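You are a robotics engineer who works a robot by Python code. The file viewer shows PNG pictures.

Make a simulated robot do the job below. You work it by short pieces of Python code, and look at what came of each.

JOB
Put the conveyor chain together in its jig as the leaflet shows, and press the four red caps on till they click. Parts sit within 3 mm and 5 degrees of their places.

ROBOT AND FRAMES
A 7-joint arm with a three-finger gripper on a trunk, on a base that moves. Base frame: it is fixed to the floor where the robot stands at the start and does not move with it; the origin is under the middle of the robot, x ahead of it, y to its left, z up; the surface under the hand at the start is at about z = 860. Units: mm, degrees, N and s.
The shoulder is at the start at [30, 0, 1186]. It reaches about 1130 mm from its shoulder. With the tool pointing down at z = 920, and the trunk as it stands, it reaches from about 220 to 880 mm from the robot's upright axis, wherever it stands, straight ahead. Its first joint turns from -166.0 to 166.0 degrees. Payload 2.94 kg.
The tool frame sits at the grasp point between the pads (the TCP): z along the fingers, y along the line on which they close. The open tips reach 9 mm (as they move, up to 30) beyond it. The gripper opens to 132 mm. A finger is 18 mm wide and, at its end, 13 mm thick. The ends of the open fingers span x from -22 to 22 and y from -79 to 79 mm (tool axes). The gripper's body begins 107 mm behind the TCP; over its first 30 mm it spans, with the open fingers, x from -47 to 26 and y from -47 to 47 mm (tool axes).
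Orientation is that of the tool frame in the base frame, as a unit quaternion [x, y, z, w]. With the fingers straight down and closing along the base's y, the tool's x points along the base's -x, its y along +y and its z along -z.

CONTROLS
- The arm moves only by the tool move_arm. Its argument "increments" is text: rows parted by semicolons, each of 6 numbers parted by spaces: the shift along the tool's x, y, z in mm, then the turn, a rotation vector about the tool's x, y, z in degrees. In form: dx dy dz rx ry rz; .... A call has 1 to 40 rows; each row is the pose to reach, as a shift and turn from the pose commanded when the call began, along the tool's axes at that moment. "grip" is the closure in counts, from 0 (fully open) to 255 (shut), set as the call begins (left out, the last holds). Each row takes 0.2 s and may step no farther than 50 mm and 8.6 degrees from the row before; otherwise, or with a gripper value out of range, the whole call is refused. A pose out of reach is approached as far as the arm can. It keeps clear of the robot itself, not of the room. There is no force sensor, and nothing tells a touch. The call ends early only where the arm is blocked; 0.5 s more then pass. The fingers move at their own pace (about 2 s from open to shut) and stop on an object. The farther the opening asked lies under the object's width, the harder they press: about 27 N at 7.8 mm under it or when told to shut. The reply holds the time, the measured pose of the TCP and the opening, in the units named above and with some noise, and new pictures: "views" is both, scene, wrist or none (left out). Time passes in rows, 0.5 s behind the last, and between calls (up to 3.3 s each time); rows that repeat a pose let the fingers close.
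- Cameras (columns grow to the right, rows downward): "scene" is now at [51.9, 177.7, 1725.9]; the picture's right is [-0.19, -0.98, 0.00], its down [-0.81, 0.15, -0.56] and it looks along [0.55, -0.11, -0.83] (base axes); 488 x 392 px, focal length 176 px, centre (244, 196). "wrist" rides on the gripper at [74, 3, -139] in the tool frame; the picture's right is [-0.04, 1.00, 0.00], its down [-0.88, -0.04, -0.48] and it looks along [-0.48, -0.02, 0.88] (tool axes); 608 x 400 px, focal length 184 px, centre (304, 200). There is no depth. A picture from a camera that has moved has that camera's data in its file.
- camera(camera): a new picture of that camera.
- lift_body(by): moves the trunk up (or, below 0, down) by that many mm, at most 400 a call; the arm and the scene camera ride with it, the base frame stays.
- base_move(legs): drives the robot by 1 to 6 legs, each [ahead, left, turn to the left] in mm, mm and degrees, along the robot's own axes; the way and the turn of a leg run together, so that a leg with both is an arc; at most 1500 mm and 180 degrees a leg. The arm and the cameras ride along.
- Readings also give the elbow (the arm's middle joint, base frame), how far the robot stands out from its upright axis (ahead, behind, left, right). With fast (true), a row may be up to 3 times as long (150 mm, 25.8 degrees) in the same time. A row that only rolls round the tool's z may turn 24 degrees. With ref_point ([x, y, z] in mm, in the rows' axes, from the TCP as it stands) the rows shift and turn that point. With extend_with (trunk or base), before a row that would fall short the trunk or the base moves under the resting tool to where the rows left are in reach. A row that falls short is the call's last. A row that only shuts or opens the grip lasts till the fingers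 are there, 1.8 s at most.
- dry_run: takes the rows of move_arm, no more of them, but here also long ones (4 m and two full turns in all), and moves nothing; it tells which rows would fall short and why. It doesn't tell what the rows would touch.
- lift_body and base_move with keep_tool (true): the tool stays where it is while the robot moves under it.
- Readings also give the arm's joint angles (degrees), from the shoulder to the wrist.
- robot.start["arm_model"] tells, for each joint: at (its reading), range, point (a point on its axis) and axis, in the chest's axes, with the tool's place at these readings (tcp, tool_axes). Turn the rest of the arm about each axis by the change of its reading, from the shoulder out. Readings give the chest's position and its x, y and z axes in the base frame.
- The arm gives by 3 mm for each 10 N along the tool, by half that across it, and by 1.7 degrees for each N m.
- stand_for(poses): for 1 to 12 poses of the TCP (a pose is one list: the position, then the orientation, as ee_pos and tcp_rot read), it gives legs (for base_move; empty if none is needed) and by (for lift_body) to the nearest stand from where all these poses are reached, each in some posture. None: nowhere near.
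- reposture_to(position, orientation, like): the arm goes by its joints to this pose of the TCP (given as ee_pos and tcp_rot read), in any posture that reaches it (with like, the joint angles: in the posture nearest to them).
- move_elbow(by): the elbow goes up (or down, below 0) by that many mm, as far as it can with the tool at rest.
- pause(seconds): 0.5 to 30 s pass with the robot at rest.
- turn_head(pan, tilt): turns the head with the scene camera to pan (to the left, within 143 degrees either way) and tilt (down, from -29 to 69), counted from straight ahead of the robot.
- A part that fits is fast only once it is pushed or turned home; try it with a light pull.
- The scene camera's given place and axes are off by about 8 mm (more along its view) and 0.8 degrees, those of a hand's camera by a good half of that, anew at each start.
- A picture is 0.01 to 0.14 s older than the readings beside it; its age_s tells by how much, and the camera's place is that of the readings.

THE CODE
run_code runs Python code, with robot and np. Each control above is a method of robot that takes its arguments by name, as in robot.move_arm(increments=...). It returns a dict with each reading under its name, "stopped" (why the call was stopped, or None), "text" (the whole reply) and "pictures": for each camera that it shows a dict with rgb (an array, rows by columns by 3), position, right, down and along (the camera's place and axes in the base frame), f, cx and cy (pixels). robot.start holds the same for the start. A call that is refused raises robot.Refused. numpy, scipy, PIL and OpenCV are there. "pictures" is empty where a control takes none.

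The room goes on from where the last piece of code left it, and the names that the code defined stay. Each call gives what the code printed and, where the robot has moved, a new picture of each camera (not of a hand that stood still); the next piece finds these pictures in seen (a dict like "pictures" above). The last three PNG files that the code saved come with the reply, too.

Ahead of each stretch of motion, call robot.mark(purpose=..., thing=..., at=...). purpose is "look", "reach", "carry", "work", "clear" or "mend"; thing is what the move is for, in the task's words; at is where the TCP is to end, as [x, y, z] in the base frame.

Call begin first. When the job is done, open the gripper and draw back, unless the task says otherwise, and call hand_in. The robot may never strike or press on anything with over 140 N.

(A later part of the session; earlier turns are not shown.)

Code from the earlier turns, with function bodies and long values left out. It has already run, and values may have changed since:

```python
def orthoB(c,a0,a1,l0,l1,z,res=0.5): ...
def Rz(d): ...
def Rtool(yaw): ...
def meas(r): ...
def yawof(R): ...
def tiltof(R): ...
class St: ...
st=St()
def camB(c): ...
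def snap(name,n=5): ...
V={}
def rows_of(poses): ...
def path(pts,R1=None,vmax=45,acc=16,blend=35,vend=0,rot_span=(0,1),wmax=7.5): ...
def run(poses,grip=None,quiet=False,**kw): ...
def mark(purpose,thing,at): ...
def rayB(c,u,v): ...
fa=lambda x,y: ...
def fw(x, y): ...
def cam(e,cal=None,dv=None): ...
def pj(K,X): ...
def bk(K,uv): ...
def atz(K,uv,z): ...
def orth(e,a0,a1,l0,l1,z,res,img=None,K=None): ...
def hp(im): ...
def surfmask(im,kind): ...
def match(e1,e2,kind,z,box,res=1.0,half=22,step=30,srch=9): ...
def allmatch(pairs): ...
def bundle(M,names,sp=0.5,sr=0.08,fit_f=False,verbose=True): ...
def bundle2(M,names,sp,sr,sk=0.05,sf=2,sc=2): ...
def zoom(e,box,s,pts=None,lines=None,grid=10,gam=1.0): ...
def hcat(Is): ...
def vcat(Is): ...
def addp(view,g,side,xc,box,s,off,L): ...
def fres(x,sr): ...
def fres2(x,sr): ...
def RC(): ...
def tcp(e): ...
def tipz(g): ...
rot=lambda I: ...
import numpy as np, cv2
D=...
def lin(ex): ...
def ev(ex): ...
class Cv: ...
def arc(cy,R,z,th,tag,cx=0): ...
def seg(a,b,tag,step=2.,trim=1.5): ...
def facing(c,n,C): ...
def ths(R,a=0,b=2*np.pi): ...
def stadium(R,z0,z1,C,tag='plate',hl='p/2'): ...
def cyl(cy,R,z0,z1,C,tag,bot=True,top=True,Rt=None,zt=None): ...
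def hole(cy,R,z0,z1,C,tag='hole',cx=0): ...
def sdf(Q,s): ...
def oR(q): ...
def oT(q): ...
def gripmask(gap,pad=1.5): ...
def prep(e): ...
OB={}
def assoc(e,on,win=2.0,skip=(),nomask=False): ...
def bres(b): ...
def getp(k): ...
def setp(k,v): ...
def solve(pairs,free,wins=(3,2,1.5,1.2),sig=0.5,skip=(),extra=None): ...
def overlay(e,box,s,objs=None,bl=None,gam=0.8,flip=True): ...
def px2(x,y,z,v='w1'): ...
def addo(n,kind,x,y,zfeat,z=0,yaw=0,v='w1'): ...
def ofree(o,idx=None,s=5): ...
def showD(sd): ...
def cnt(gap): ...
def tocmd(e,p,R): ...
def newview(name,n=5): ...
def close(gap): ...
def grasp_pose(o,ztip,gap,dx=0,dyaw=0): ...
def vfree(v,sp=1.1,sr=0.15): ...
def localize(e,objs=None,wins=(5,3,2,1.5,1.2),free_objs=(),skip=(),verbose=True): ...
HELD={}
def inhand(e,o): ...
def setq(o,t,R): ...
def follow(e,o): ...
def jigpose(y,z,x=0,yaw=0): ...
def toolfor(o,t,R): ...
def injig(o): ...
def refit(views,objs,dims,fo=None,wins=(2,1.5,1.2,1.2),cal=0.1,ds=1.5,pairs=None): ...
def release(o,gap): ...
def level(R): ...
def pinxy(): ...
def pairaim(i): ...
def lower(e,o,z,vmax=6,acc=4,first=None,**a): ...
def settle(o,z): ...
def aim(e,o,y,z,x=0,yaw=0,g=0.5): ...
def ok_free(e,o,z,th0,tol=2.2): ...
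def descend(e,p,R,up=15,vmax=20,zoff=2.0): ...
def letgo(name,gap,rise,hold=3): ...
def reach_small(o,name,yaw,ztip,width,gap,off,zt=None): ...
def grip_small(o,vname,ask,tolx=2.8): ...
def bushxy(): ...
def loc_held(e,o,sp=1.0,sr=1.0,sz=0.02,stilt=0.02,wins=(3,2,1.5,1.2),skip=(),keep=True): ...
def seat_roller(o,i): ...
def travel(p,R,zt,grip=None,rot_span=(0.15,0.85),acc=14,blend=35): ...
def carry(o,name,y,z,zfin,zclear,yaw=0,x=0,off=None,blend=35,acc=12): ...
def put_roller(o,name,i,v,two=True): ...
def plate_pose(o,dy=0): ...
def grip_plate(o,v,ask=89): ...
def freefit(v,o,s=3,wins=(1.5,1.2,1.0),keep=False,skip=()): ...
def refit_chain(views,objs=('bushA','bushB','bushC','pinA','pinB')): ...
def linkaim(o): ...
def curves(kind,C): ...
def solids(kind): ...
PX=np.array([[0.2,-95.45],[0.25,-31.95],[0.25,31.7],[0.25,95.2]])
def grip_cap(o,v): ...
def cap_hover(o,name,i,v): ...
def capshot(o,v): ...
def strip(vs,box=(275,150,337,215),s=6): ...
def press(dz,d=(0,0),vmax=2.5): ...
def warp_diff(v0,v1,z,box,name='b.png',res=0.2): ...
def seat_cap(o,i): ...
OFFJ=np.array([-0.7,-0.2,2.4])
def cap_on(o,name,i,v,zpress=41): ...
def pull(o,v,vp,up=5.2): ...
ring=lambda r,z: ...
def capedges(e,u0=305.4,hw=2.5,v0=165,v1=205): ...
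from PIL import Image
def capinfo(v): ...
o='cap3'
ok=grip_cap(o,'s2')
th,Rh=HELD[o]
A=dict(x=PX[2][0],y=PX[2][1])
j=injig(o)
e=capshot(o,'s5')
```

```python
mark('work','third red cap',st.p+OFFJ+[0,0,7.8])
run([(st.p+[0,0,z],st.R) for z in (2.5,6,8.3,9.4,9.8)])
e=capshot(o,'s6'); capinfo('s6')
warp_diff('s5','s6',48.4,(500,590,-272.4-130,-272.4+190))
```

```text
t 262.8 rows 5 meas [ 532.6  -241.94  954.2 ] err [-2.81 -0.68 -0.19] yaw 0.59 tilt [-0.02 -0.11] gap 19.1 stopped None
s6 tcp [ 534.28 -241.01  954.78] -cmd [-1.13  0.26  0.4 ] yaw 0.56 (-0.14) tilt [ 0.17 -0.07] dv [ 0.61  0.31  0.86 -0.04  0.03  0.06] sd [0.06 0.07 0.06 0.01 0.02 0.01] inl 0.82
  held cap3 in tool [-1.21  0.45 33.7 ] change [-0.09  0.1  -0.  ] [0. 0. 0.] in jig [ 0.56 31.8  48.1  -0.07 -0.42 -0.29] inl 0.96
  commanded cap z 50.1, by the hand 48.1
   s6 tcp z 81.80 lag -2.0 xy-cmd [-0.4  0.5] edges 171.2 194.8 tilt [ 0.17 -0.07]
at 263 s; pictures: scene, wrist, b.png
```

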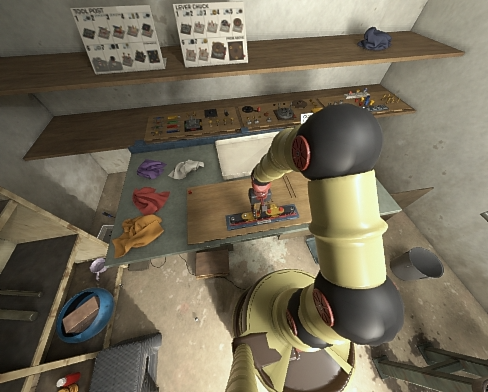

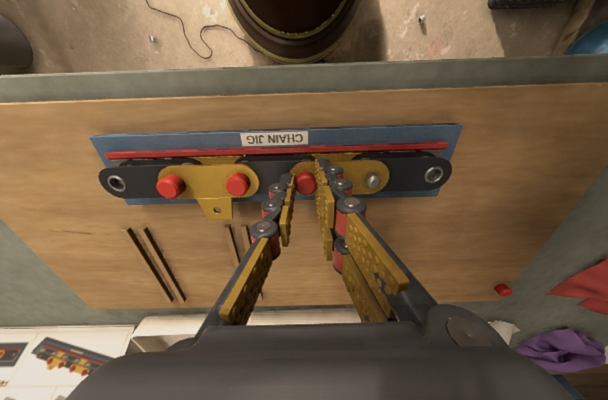

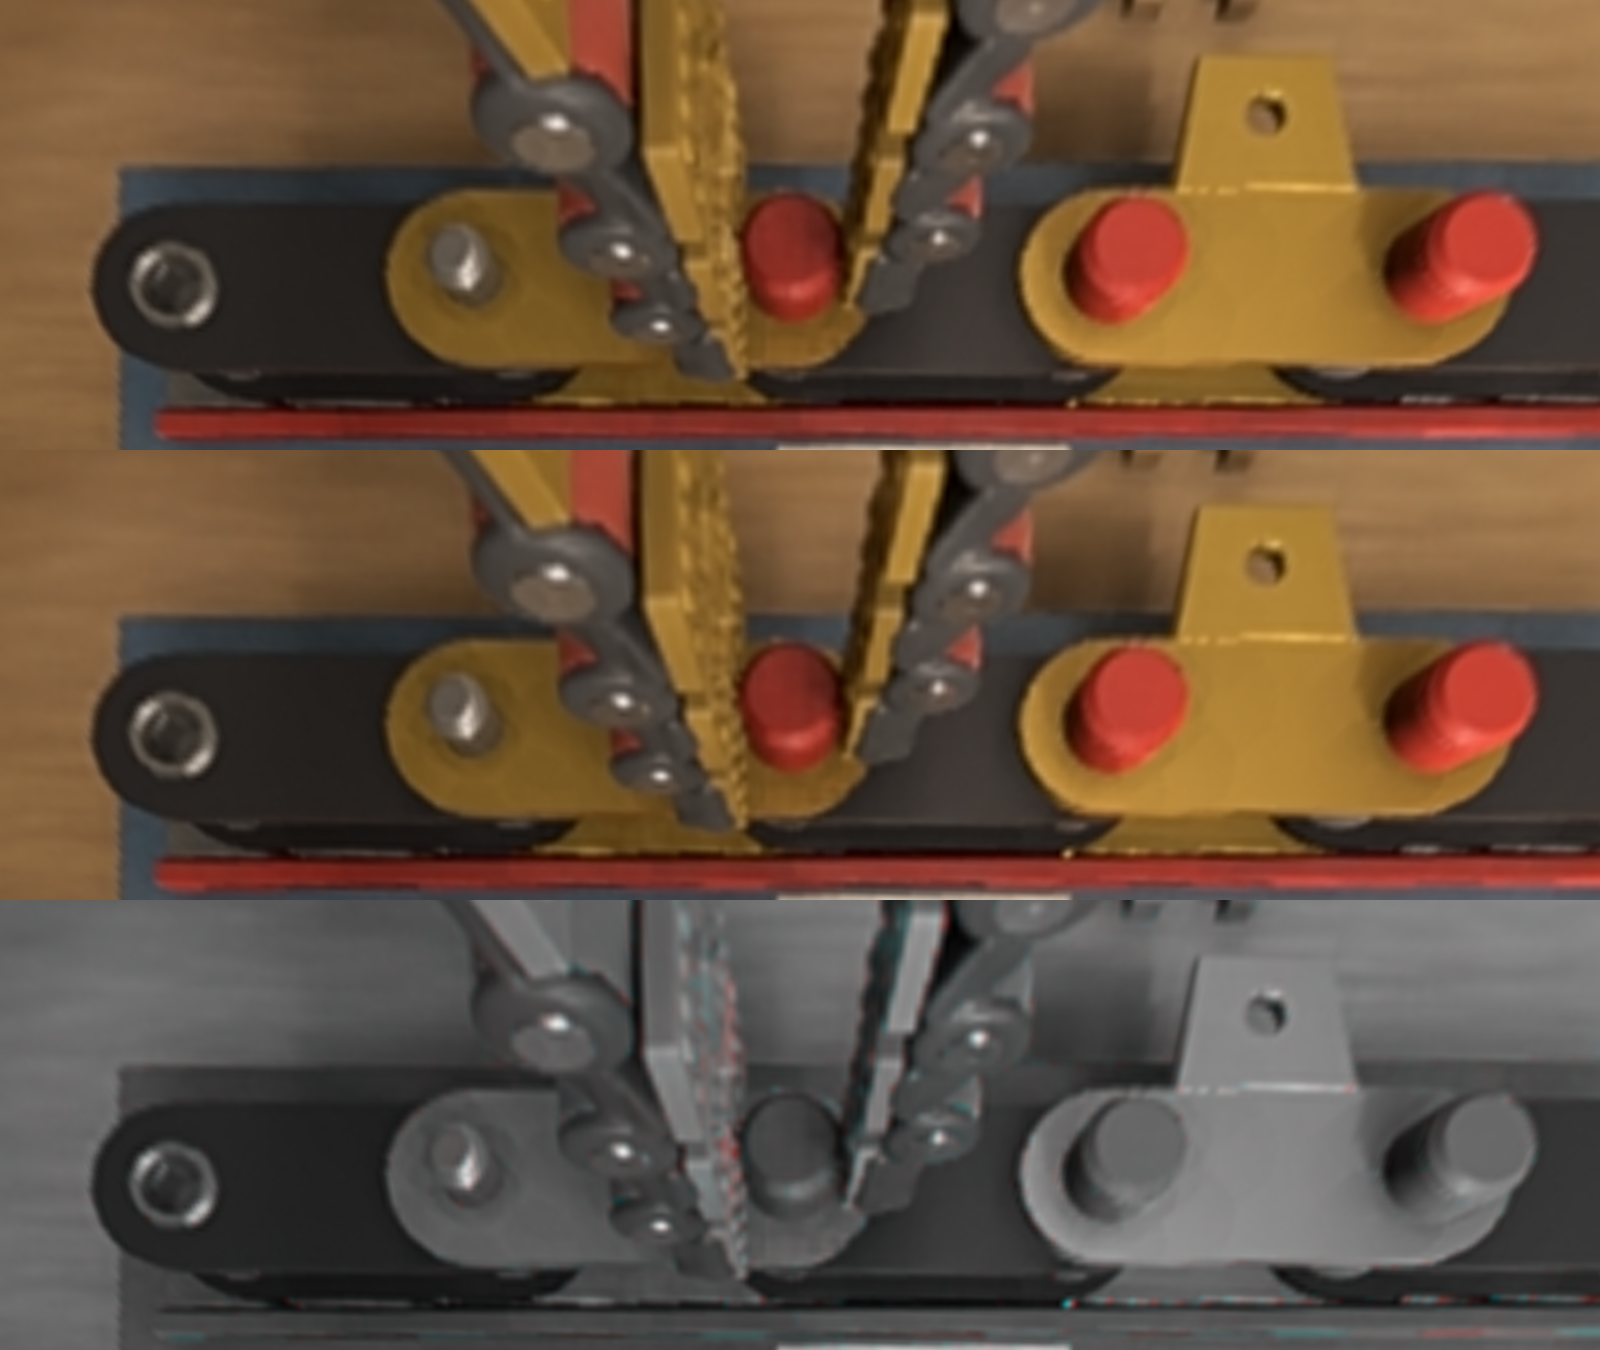

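```python
run([(st.p+[0,0,-1.5],st.R),(st.p+[0,0,-2.5],st.R)])
seat_cap('cap3',2)
letgo('third red cap',36,18)
e=newview('t0'); bl=localize(e,free_objs=['cap4']); print(OB['cap4'])
reach_small('cap4','fourth red cap',0,4,18.5,36,np.array([-1.8,-0.6,3.0]),zt=D['zb']+104)
e=newview('t1'); bl=localize(e,free_objs=['cap4']); print(inhand(e,'cap4')[0])
overlay(e,(260,145,350,215),10,bl=bl).save('a.png')
```

```text
t 263.4 rows 2 meas [ 532.6  -241.94  954.1 ] err [-2.81 -0.68  2.21] yaw 0.59 tilt [0. 0.] gap 19.1 stopped None
t 265.7 rows 6 meas [ 533.57 -241.34  971.9 ] err [-1.84 -0.08  2.01] yaw 0.59 tilt [-0.02 -0.11] gap 36.1 stopped None
t0 tcp [ 534.92 -239.48  972.48] -cmd [-0.48  1.78  2.59] yaw 0.58 (-0.12) tilt [ 0.14 -0.14] dv [-0.08  0.77 -0.31 -0.1   0.04 -0.01] sd [0.07 0.07 0.06 0.01 0.02 0.01] inl 0.82
['cap', array([774.8 , 107.89,   0.  ,   0.  ,   0.  ,   0.  ])]
t 270.1 rows 16 meas [774.73 106.42 904.7 ] err [-1.27 -2.07  1.76] yaw 0.01 tilt [-0.13 -0.09] gap 36.1 stopped None
t1 tcp [775.13 106.78 904.52] -cmd [-0.88 -1.72  1.58] yaw -0.06 (-0.06) tilt [-0.02 -0.  ] dv [-0.31  0.29  0.15 -0.02  0.03 -0.05] sd [0.66 0.32 0.77 0.11 0.13 0.07] inl 0.99
[ 0.81 -1.39 31.53]
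at 270 s; pictures: scene, wrist, a.png
```

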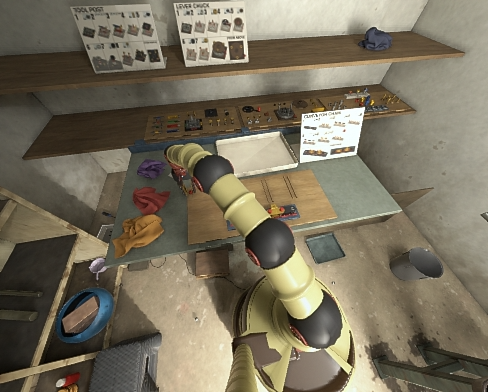

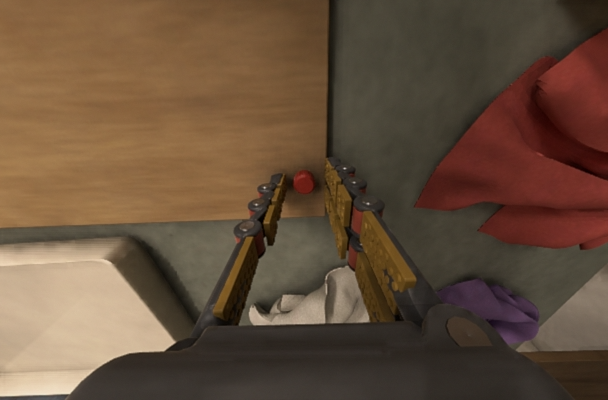

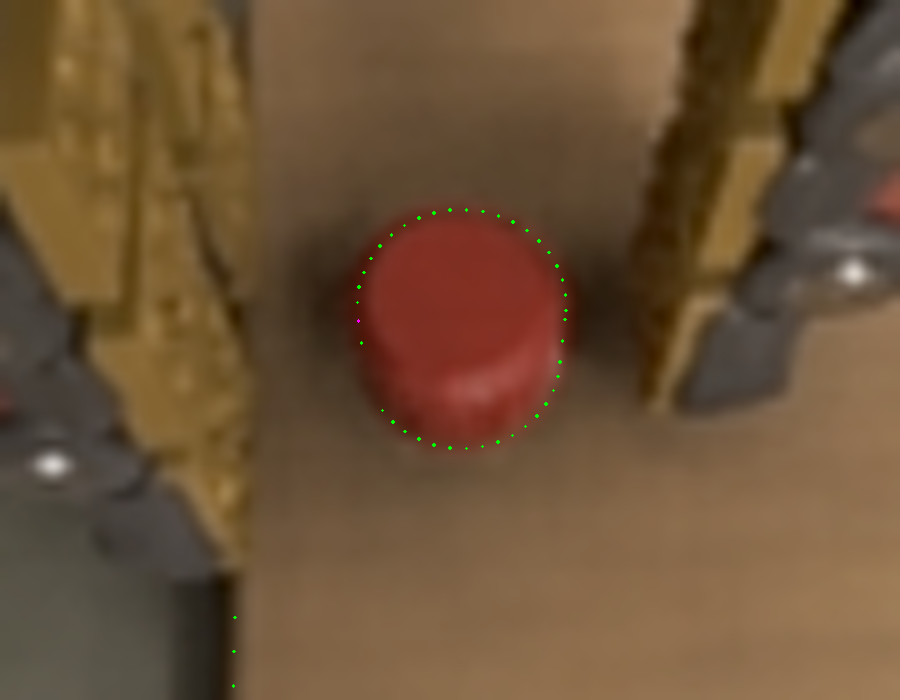

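```python
o='cap4'
ok=grip_cap(o,'t2'); print(ok)
if ok:
    capinfo('t2g')
    th,Rh=HELD[o]; dz=32.4-th[2]; HELD[o]=(np.array([th[0]-0.43*dz,th[1],32.4]),Rh)
    e=cap_hover(o,'fourth red cap',3,'t3'); capinfo('t3')
```

```text
t2 tcp [775.15 106.77 904.51] -cmd [-0.86 -1.72  1.57] yaw -0.06 (-0.06) tilt [-0.02 -0.  ] dv [-0.3   0.28  0.14 -0.02  0.03 -0.06] sd [0.67 0.33 0.78 0.11 0.13 0.07] inl 0.96
  before closing [ 0.82 -1.38 31.53]
t 271.3 rows 1 meas [774.84 106.7  904.5 ] err [-1.17 -1.79  1.56] yaw 0.01 tilt [-0.27 -0.18] gap 19.3 stopped None
t2g tcp [775.37 107.05 904.13] -cmd [-0.64 -1.44  1.19] yaw -0.04 (-0.04) tilt [-0.09 -0.04] dv [-0.19  0.21 -0.06  0.    0.02 -0.03] sd [0.68 0.33 0.81 0.11 0.13 0.07] inl 0.98
  held [ 0.96  0.52 31.15]
True
   t2g tcp z 31.15 lag -1.2 xy-cmd [ 0.1 -1.2] edges 170.2 194.0 tilt [-0.09 -0.04]
t 274.6 rows 15 meas [ 535.83 -178.77  968.2 ] err [-0.36 -1.27  1.21] yaw 0.01 tilt [-0.27 -0.18] gap 19.3 stopped None
t3 tcp [ 536.2  -176.53  969.51] -cmd [0.02 0.97 2.52] yaw -0.01 (-0.16) tilt [-0.17 -0.12] dv [ 0.27  1.35  0.22 -0.09  0.08  0.13] sd [0.07 0.08 0.06 0.01 0.02 0.01] inl 0.81
  held cap4 in tool [ 0.31  0.59 32.4 ] change [-0.11  0.07 -0.  ] [-0.  0.  0.] in jig [ 0.99 96.37 64.12 -0.16 -0.07  0.08] inl 0.96
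   t3 tcp z 96.52 lag 0.1 xy-cmd [0.7 1.2] edges 170.3 193.9 tilt [-0.17 -0.12]
at 275 s; pictures: scene, wrist, a.png
```

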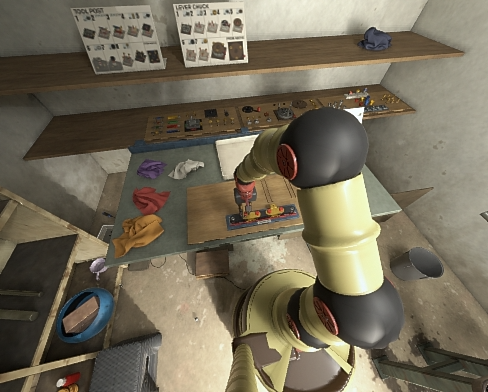

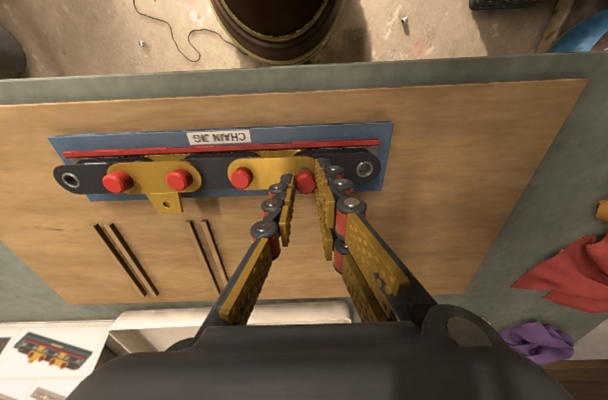

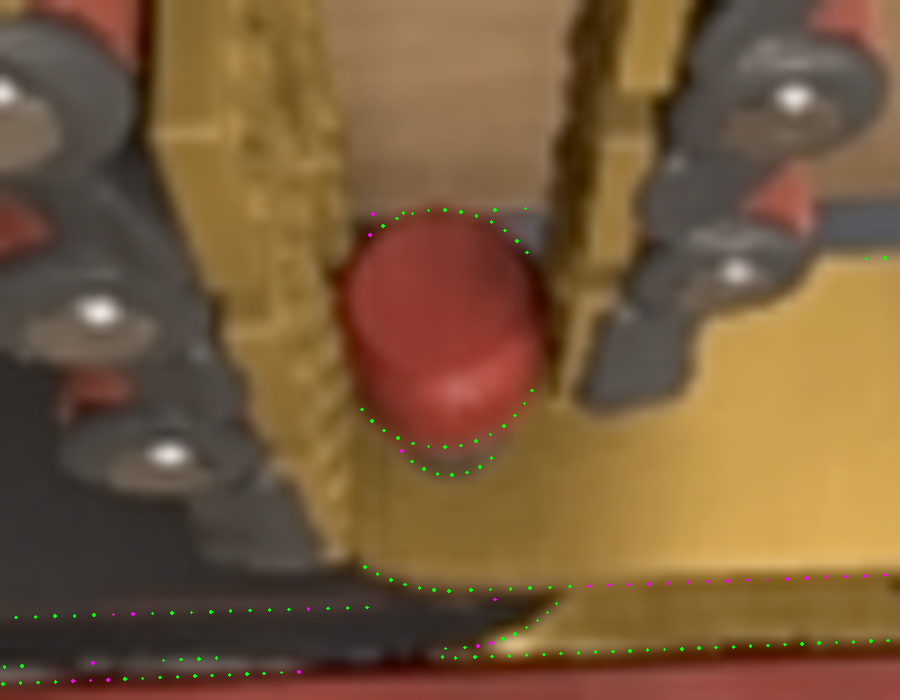

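```python
A=dict(x=PX[3][0],y=PX[3][1])
lower(e,o,53.5,vmax=3,acc=2,first=2,g=0.7,**A)
e=capshot(o,'t4'); capinfo('t4')
strip(['t3','t4'],box=(265,140,345,215),s=6)
```

```text
t 275.9 rows 6 meas [ 535.6 -180.5  960.8] err [-0.07 -2.18  4.33] yaw 0.01 tilt [-0.15 -0.21] gap 19.3 stopped None
t4 tcp [ 534.69 -178.08  961.07] -cmd [-0.98  0.25  4.6 ] yaw -0.02 (-0.29) tilt [-0.08 -0.08] dv [ 0.01 -0.63 -0.13 -0.06  0.05 -0.07] sd [0.07 0.08 0.05 0.01 0.02 0.01] inl 0.83
  held cap4 in tool [ 0.36  0.48 32.4 ] change [ 0.05 -0.11 -0.  ] [0. 0. 0.] in jig [-0.53 94.75 55.68 -0.17 -0.04 -0.  ] inl 0.96
  commanded cap z 53.5, by the hand 55.7
   t4 tcp z 88.08 lag 2.2 xy-cmd [-0.3  0.4] edges 170.2 194.1 tilt [-0.08 -0.08]
at 276 s; pictures: scene, wrist, a.png
```

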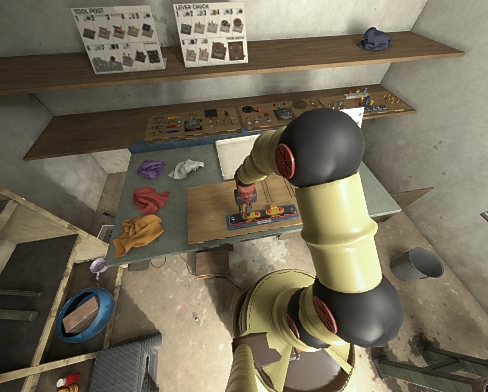

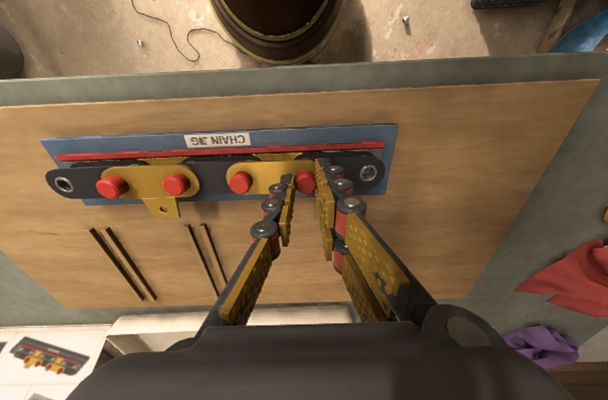

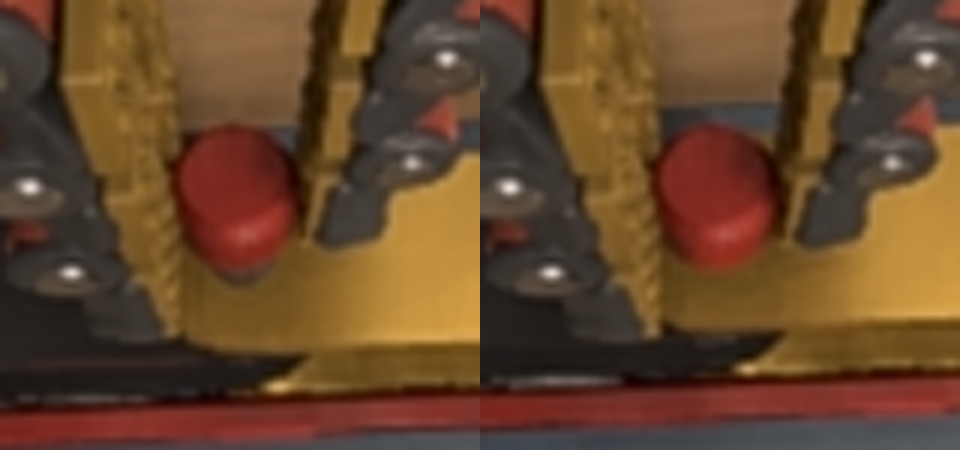

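```python
run([(st.p+[0.6,0.3,0],st.R),(st.p+[1.0,0.5,-0.7],st.R),(st.p+[1.0,0.5,-1.7],st.R)])
e=capshot(o,'t5'); capinfo('t5')
strip(['t3','t4','t5'],box=(265,140,345,215),s=6)
```

```text
t 276.8 rows 3 meas [ 535.67 -179.46  956.6 ] err [-1.   -1.64  1.83] yaw 0.01 tilt [-0.36 -0.05] gap 19.3 stopped None
t5 tcp [ 535.99 -177.84  957.81] -cmd [-0.68 -0.01  3.05] yaw -0.02 (-0.28) tilt [-0.25 -0.06] dv [ 0.16  1.1   0.52 -0.01  0.06 -0.03] sd [0.07 0.08 0.05 0.01 0.02 0.01] inl 0.82
  held cap4 in tool [ 0.34  0.51 32.4 ] change [ 0.02 -0.08 -0.  ] [0. 0. 0.] in jig [ 0.7  95.02 52.43 -0.17 -0.02  0.16] inl 1.00
  commanded cap z 51.8, by the hand 52.4
   t5 tcp z 84.83 lag 0.6 xy-cmd [0.  0.2] edges 170.3 194.0 tilt [-0.25 -0.06]
at 277 s; pictures: scene, wrist, a.png
```

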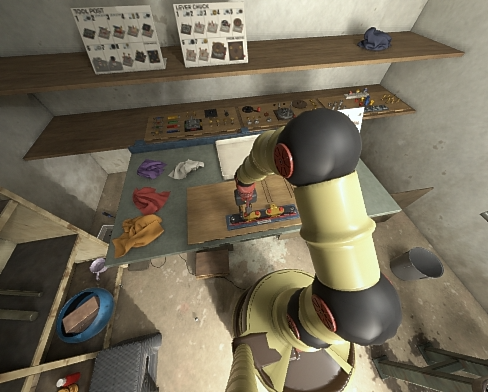

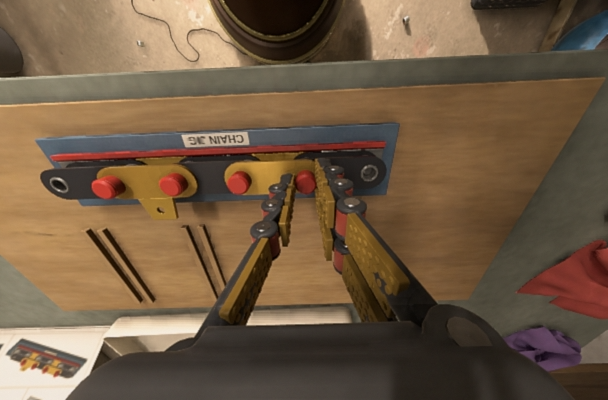

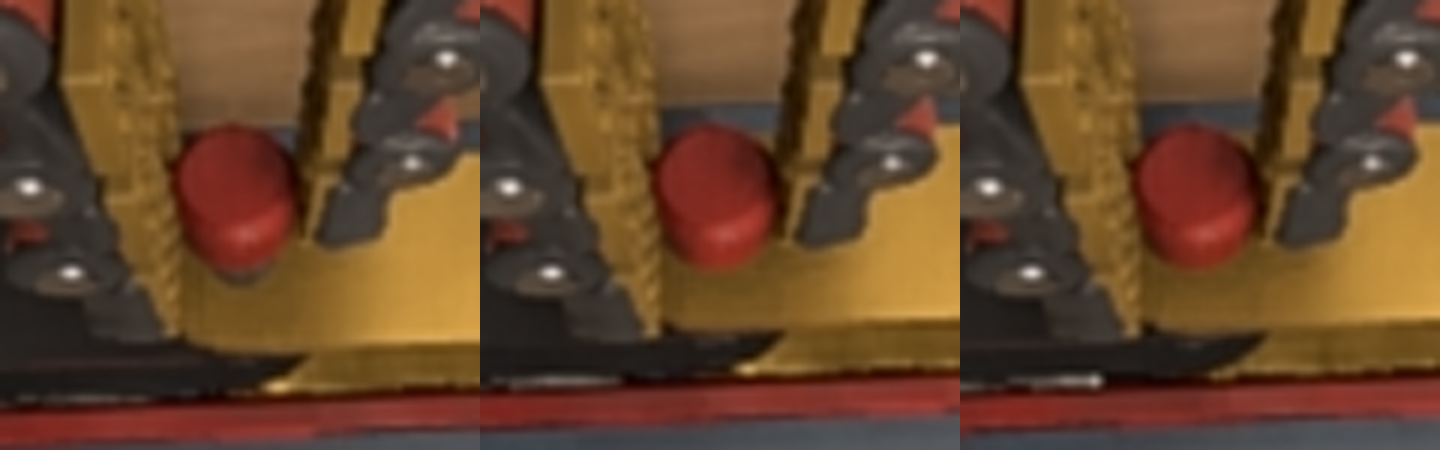

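```python
mark('work','fourth red cap',st.p+OFFJ+[0,0,-3.7])
press(40.2-e['zc'],(0,0.1),vmax=2.5)
e=capshot(o,'t6'); capinfo('t6')
strip(['t4','t5','t6'],box=(265,140,345,215),s=6)
```

```text
t 278.2 rows 6 meas [ 534.6  -177.78  953.1 ] err [-2.07 -0.05  9.91] yaw 0.01 tilt [-0.13 -0.09] gap 19.3 stopped None
t6 tcp [ 535.81 -177.34  953.79] -cmd [-0.86  0.38 10.6 ] yaw -0.03 (-0.30) tilt [-0.1  -0.17] dv [ 0.19  0.81  1.01 -0.08 -0.03 -0.05] sd [0.06 0.07 0.05 0.01 0.02 0.01] inl 0.82
  held cap4 in tool [ 0.26  0.53 32.4 ] change [-0.05 -0.06 -0.  ] [-0.  0.  0.] in jig [ 0.69 95.47 48.4  -0.18 -0.12  0.01] inl 0.96
  commanded cap z 40.2, by the hand 48.4
   t6 tcp z 80.80 lag 8.2 xy-cmd [-0.2  0.6] edges 170.3 194.2 tilt [-0.1  -0.17]
at 278 s; pictures: scene, wrist, a.png
```

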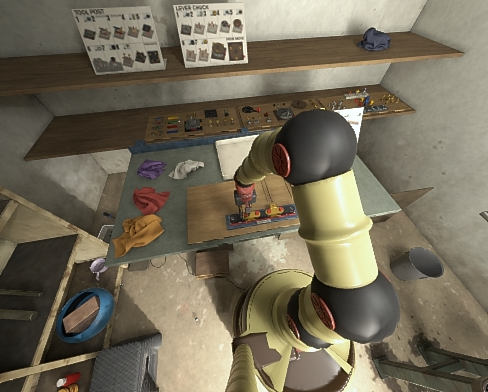

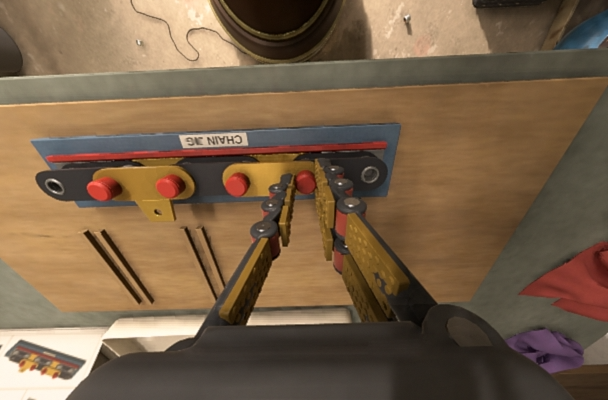

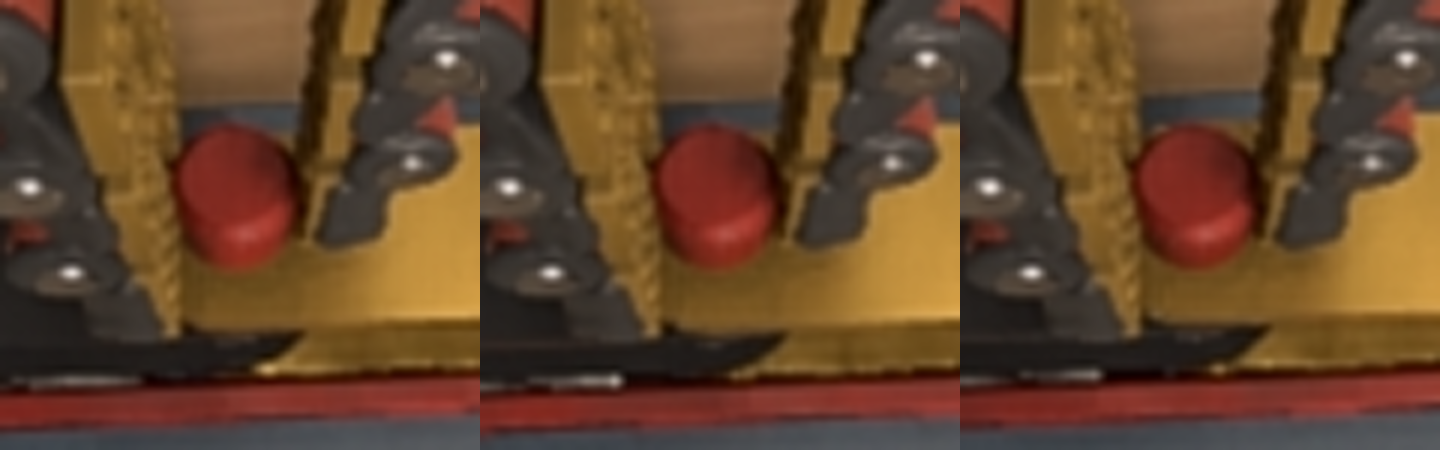

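```python
mark('work','fourth red cap',st.p+OFFJ+[0,0,8.2])
run([(st.p+[0,0,z],st.R) for z in (2.5,6.2,8.6,9.7,10.1)])
e=capshot(o,'t7'); capinfo('t7')
warp_diff('t6','t7',48.4,(500,590,-272.4-130,-272.4+190))
```

```text
t 279.3 rows 5 meas [ 534.5  -177.74  953.2 ] err [-2.17 -0.02 -0.09] yaw 0.01 tilt [-0.25 -0.07] gap 19.3 stopped None
t7 tcp [ 535.68 -177.37  953.92] -cmd [-0.99  0.36  0.64] yaw -0.01 (-0.27) tilt [-0.11 -0.13] dv [ 0.21  0.73  0.96 -0.07 -0.05 -0.08] sd [0.06 0.08 0.05 0.01 0.02 0.01] inl 0.80
  held cap4 in tool [ 0.22  0.55 32.4 ] change [-0.09 -0.04 -0.  ] [-0.  0.  0.] in jig [ 0.58 95.49 48.53 -0.16 -0.09  0.03] inl 0.92
  commanded cap z 50.3, by the hand 48.5
   t7 tcp z 80.93 lag -1.8 xy-cmd [-0.3  0.6] edges 170.4 194.1 tilt [-0.11 -0.13]
at 279 s; pictures: scene, wrist, b.png
```

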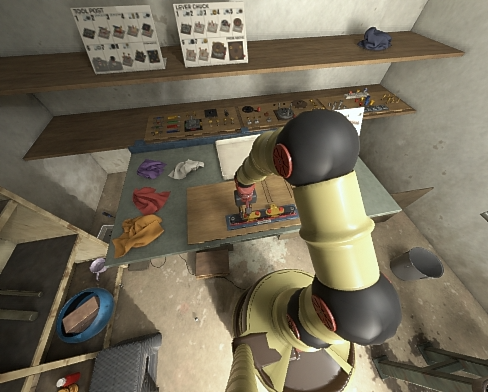

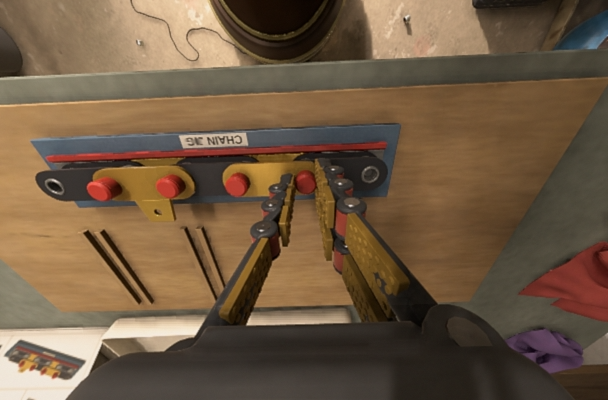

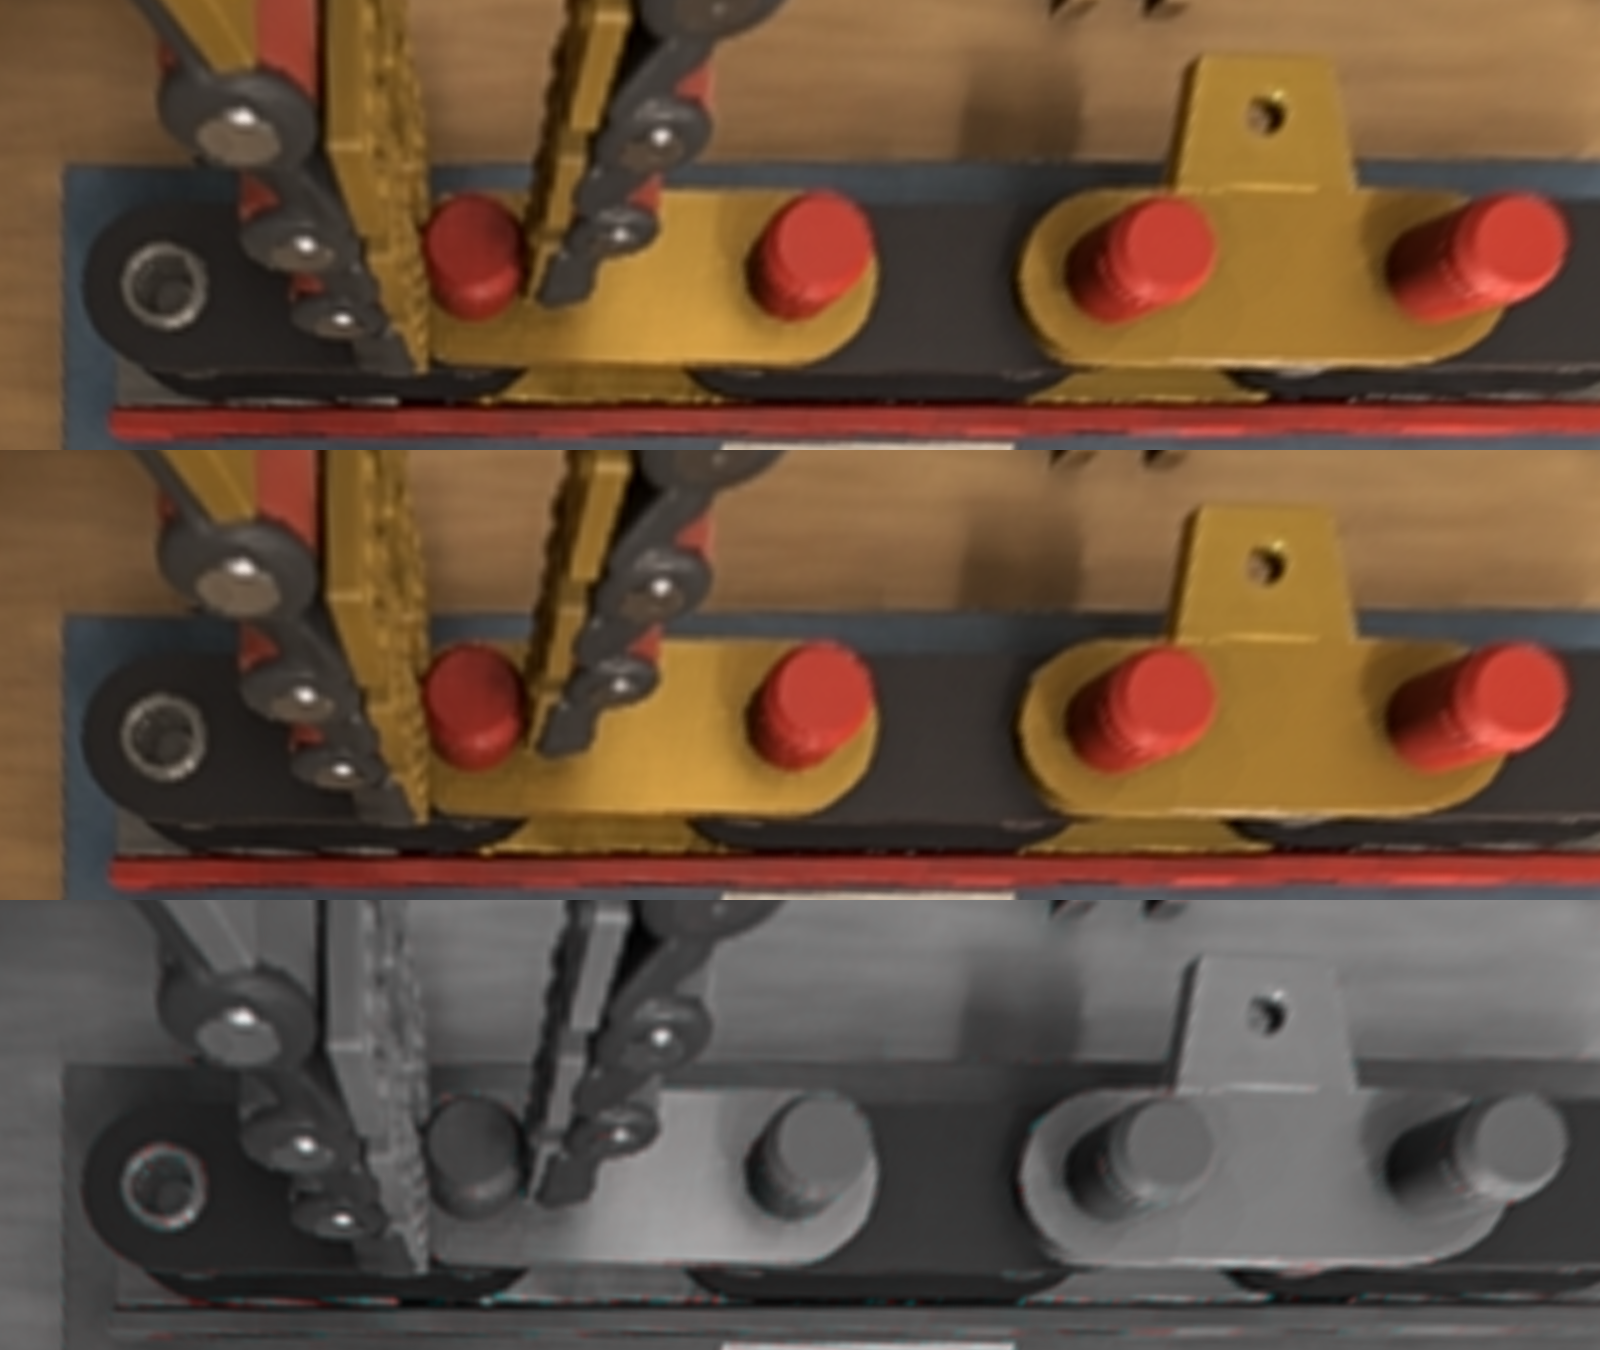

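```python
run([(st.p+[0,0,-1.5],st.R),(st.p+[0,0,-2.5],st.R)])
seat_cap('cap4',3)
letgo('fourth red cap',36,22)
e=newview('u0'); bl=localize(e)
top=st.p+[0,0,110]; mark('clear','conveyor chain',top+OFFJ)
run(path([top],vmax=35,acc=14),grip=0)
e=newview('u1',9); bl=localize(e)
zoom(e,(130,90,400,175),5,grid=0).rotate(180).save('a.png')
overlay(e,(130,90,400,175),5,bl=bl).save('b.png')
zoom(V['u0'],(50,115,410,225),4,grid=0).rotate(180).save('c.png')
```

```text
t 280.5 rows 2 meas [ 534.35 -177.58  953.1 ] err [-2.32  0.15  2.31] yaw 0.01 tilt [-0.13 -0.09] gap 19.3 stopped None
t 282.7 rows 6 meas [ 534.09 -178.55  976.  ] err [-2.58 -0.83  3.21] yaw 0.48 tilt [-0.13 -0.09] gap 36.0 stopped None
u0 tcp [ 534.84 -177.    974.33] -cmd [-1.83  0.72  1.55] yaw 0.49 (0.23) tilt [-0.02 -0.16] dv [-0.31  0.   -0.34 -0.05 -0.01  0.11] sd [0.08 0.08 0.06 0.01 0.02 0.01] inl 0.79
t 284.4 rows 6 meas [ 535.76 -178.96 1084.7 ] err [-0.91 -1.23  1.91] yaw 0.37 tilt [-0.05  0.36] gap 131.5 stopped None
u1 tcp [ 536.21 -177.56 1084.78] -cmd [-0.46  0.17  2.  ] yaw 0.49 (0.23) tilt [-0.05  0.23] dv [ 0.06  0.81 -0.34  0.01 -0.01 -0.13] sd [0.16 0.12 0.1  0.01 0.03 0.01] inl 0.83
at 284 s; pictures: scene, wrist, a.png, b.png, c.png
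```

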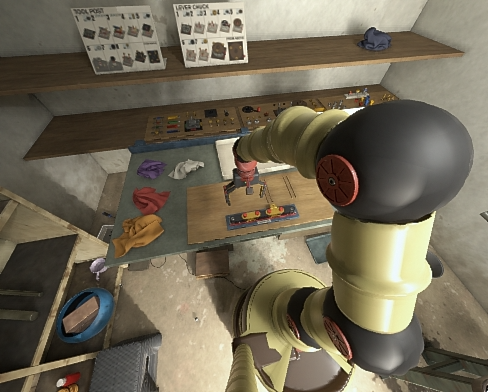

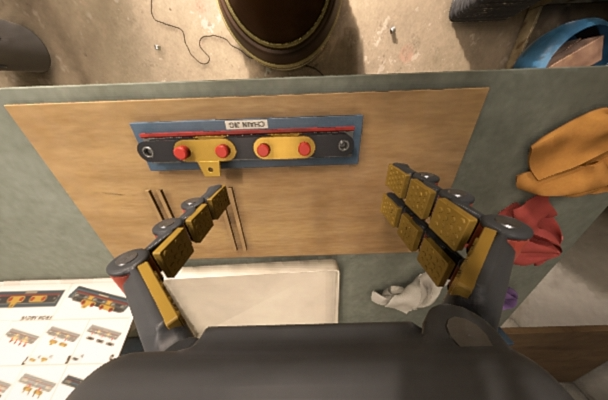

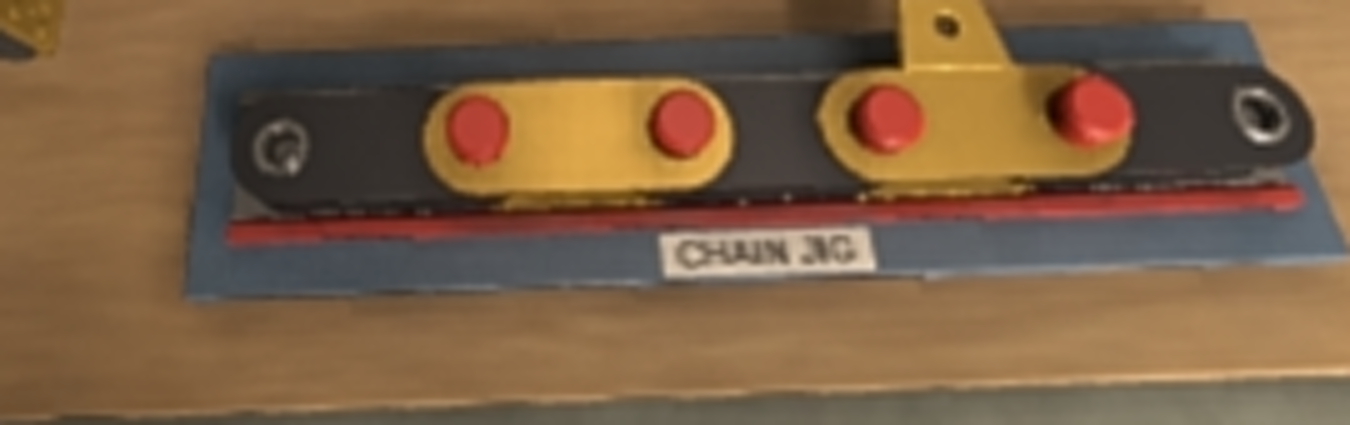

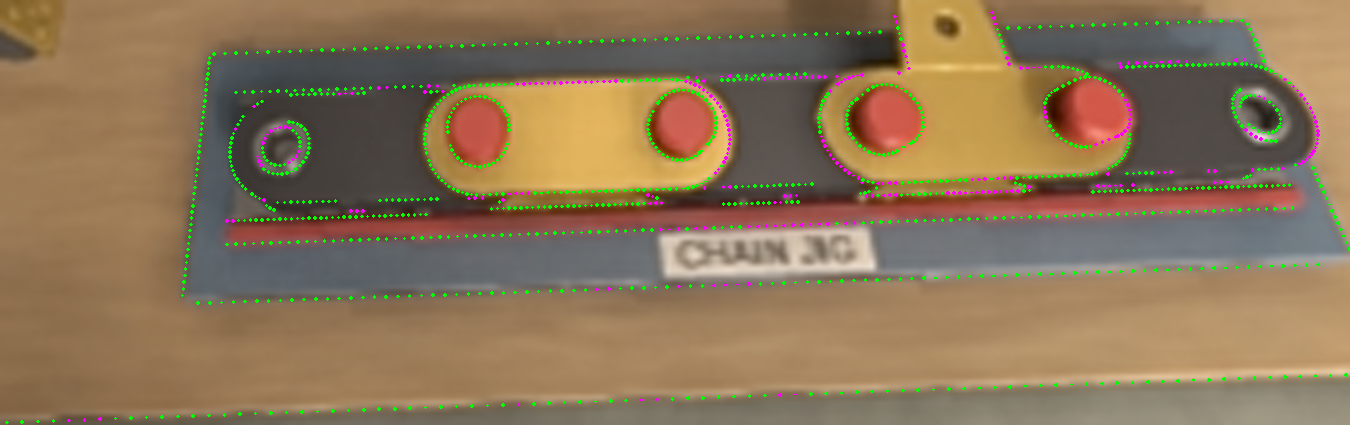

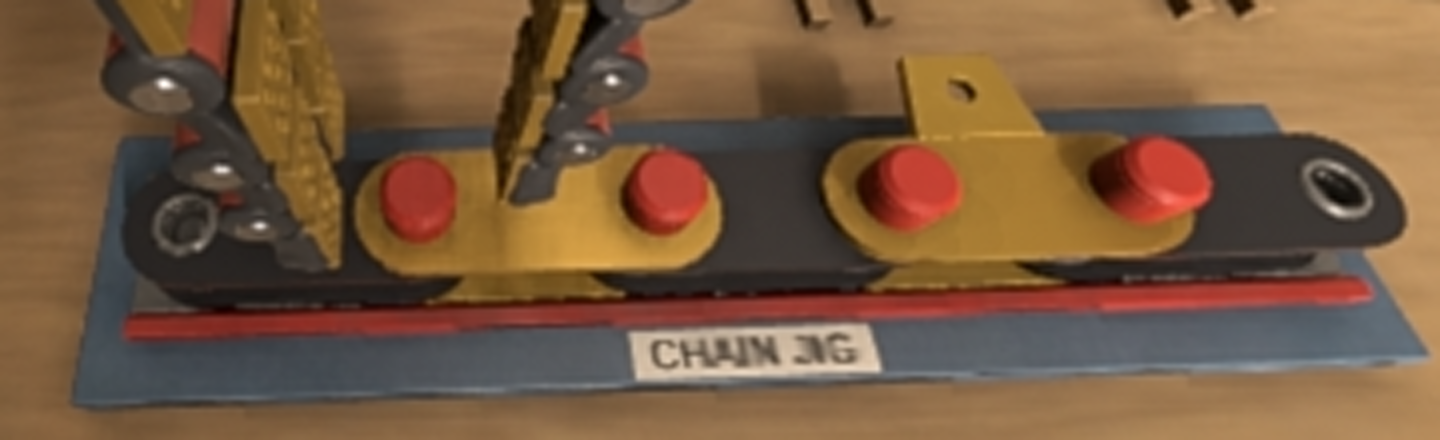

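```python
print(list(OB))
import copy
OB0=copy.deepcopy(OB)
for v in ['t3','t7','u0','u1']:
    for k in OB:
        if k not in V[v]['objs']: V[v]['objs'].append(k)
for o_,vs in [('cap1',['s4','s6','t3','t7','u0','u1']),('cap2',['s4','s6','t3','t7','u0','u1']),('cap3',['t3','t7','u0','u1']),('cap4',['u0','u1'])]:
    free={('O',o_,i):(None,s) for i,s in enumerate((1.0,1.0,2.0))}
    b,sd=solve([(v,o_) for v in vs],free,wins=(2,1.5,1.2))
    print(o_,np.round(injig(o_)[:3],2),np.round(sd,2))
for o_ in OB:
    if OB[o_][0] in('cap','roller') or o_ in('jig','board'): continue
    try:
        free={('O',o_,i):(None,s) for i,s in enumerate((1.0,1.0,1.0,1.0))}
        b,sd=solve([(v,o_) for v in ['t7','u0','u1']],free,wins=(2,1.5,1.2))
        print(o_,OB[o_][0],np.round(injig(o_)[:4],2),np.round(sd,2))
    except Exception as ex: print(o_,ex)
OB.clear(); OB.update(OB0)
zoom(V['u1'],(0,275,140,400),7,grid=0).rotate(180).save('a.png')
s0=robot.start['pictures']['scene']['rgb']; s1=robot.camera(camera='scene')['pictures']['scene']['rgb']
hcat([Image.fromarray(s0).resize((854,686),Image.LANCZOS),Image.fromarray(s1).resize((854,686),Image.LANCZOS)]).save('b.png')
```

```text
['jig', 'pinA', 'pinB', 'bushA', 'bushB', 'bushC', 'in1', 'in2', 'in3', 'outer', 'tab', 'ro1', 'ro2', 'ro3', 'ro4', 'ro5', 'ro6', 'cap1', 'cap2', 'cap3', 'cap4', 'board']
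Traceback (most recent call last):
  File "code113", line 10, in <module>
    print(o_,np.round(injig(o_)[:3],2),np.round(sd,2))
                                       ~~~~~~~~^^^^^^
TypeError: unsupported operand type(s) for *: 'dict' and 'float'
at 284 s; pictures: none, as the robot has not moved
```

```python
for o_,vs in [('cap1',['s4','s6','t3','t7','u0','u1']),('cap2',['s4','s6','t3','t7','u0','u1']),('cap3',['t3','t7','u0','u1']),('cap4',['u0','u1'])]:
    free={('O',o_,i):(None,s) for i,s in enumerate((1.0,1.0,2.0))}
    b,sd=solve([(v,o_) for v in vs],free,wins=(2,1.5,1.2))
    print(o_,np.round(injig(o_)[:3],2),np.round(list(sd.values()),2))
for o_ in ['pinA','pinB','bushA','bushB','bushC','in1','in2','in3','outer','tab']:
    try:
        free={('O',o_,i):(None,s) for i,s in enumerate((1.0,1.0,1.0,1.0))}
        j0=injig(o_)[:4]
        b,sd=solve([(v,o_) for v in ['t7','u0','u1']],free,wins=(2,1.5,1.2))
        print(o_,OB[o_][0],np.round(j0,1),'->',np.round(injig(o_)[:4],2),np.round(list(sd.values()),2))
    except Exception as ex: print(o_,ex)
zoom(V['u1'],(0,275,140,400),7,grid=0).rotate(180).save('a.png')
s0=robot.start['pictures']['scene']['rgb']; s1=robot.camera(camera='scene')['pictures']['scene']['rgb']
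hcat([Image.fromarray(s0).resize((854,686),Image.LANCZOS),Image.fromarray(s1).resize((854,686),Image.LANCZOS)]).save('b.png')
```

```text
cap1 [ -0.74 -94.67  50.5 ] [0.11 0.24 0.24]
cap2 [ -0.68 -31.65  49.65] [0.1  0.15 0.24]
cap3 [-0.51 32.4  51.27] [0.2  0.19 0.5 ]
cap4 [-0.04 95.5  50.69] [0.3  0.1  0.85]
pinA pin [  0.4 -63.8  13.5  -0. ] -> [ -0.28 -63.    13.79   0.53] [0.2  0.88 0.84 0.21]
pinB pin [ 0.4 63.4 13.5 -0. ] -> [ 0.12 63.45 14.26  0.15] [0.21 1.   0.87 0.22]
bushA bush [   0.3 -127.4   17.6   -0.1] -> [  -1.31 -126.79   18.22    1.67] [0.12 0.52 0.38 0.16]
bushB bush [ 0.7 -0.3 17.6 -0.5] -> [-1.67  1.24 16.85 -0.06] [0.17 0.49 0.72 0.18]
bushC bush [  0.4 127.3  17.6   0.1] -> [  0.04 127.08  18.44   0.62] [0.16 0.24 0.63 0.21]
in1 inner [ -0.1 127.   40.1  -0.7] -> [ -0.53 127.07  40.9   -0.42] [0.18 0.21 0.52 0.22]
in2 inner [ 0.4 -0.3 40.2 -0. ] -> [-0.61 -0.32 40.69 -1.22] [0.23 0.98 0.69 0.33]
in3 inner [   0.4 -127.7   40.2   -0.2] -> [  -0.16 -126.62   40.25    0.68] [0.12 0.37 0.26 0.19]
outer outer [-0.1 63.9 44.4 -0.2] -> [-0.26 63.82 45.89 -0.36] [0.09 0.09 0.26 0.12]
tab tab [ -0.5 -63.5  44.4   0.5] -> [ -0.25 -63.42  44.41  -0.32] [0.09 0.19 0.21 0.11]
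at 284 s; pictures: a.png, b.png
```

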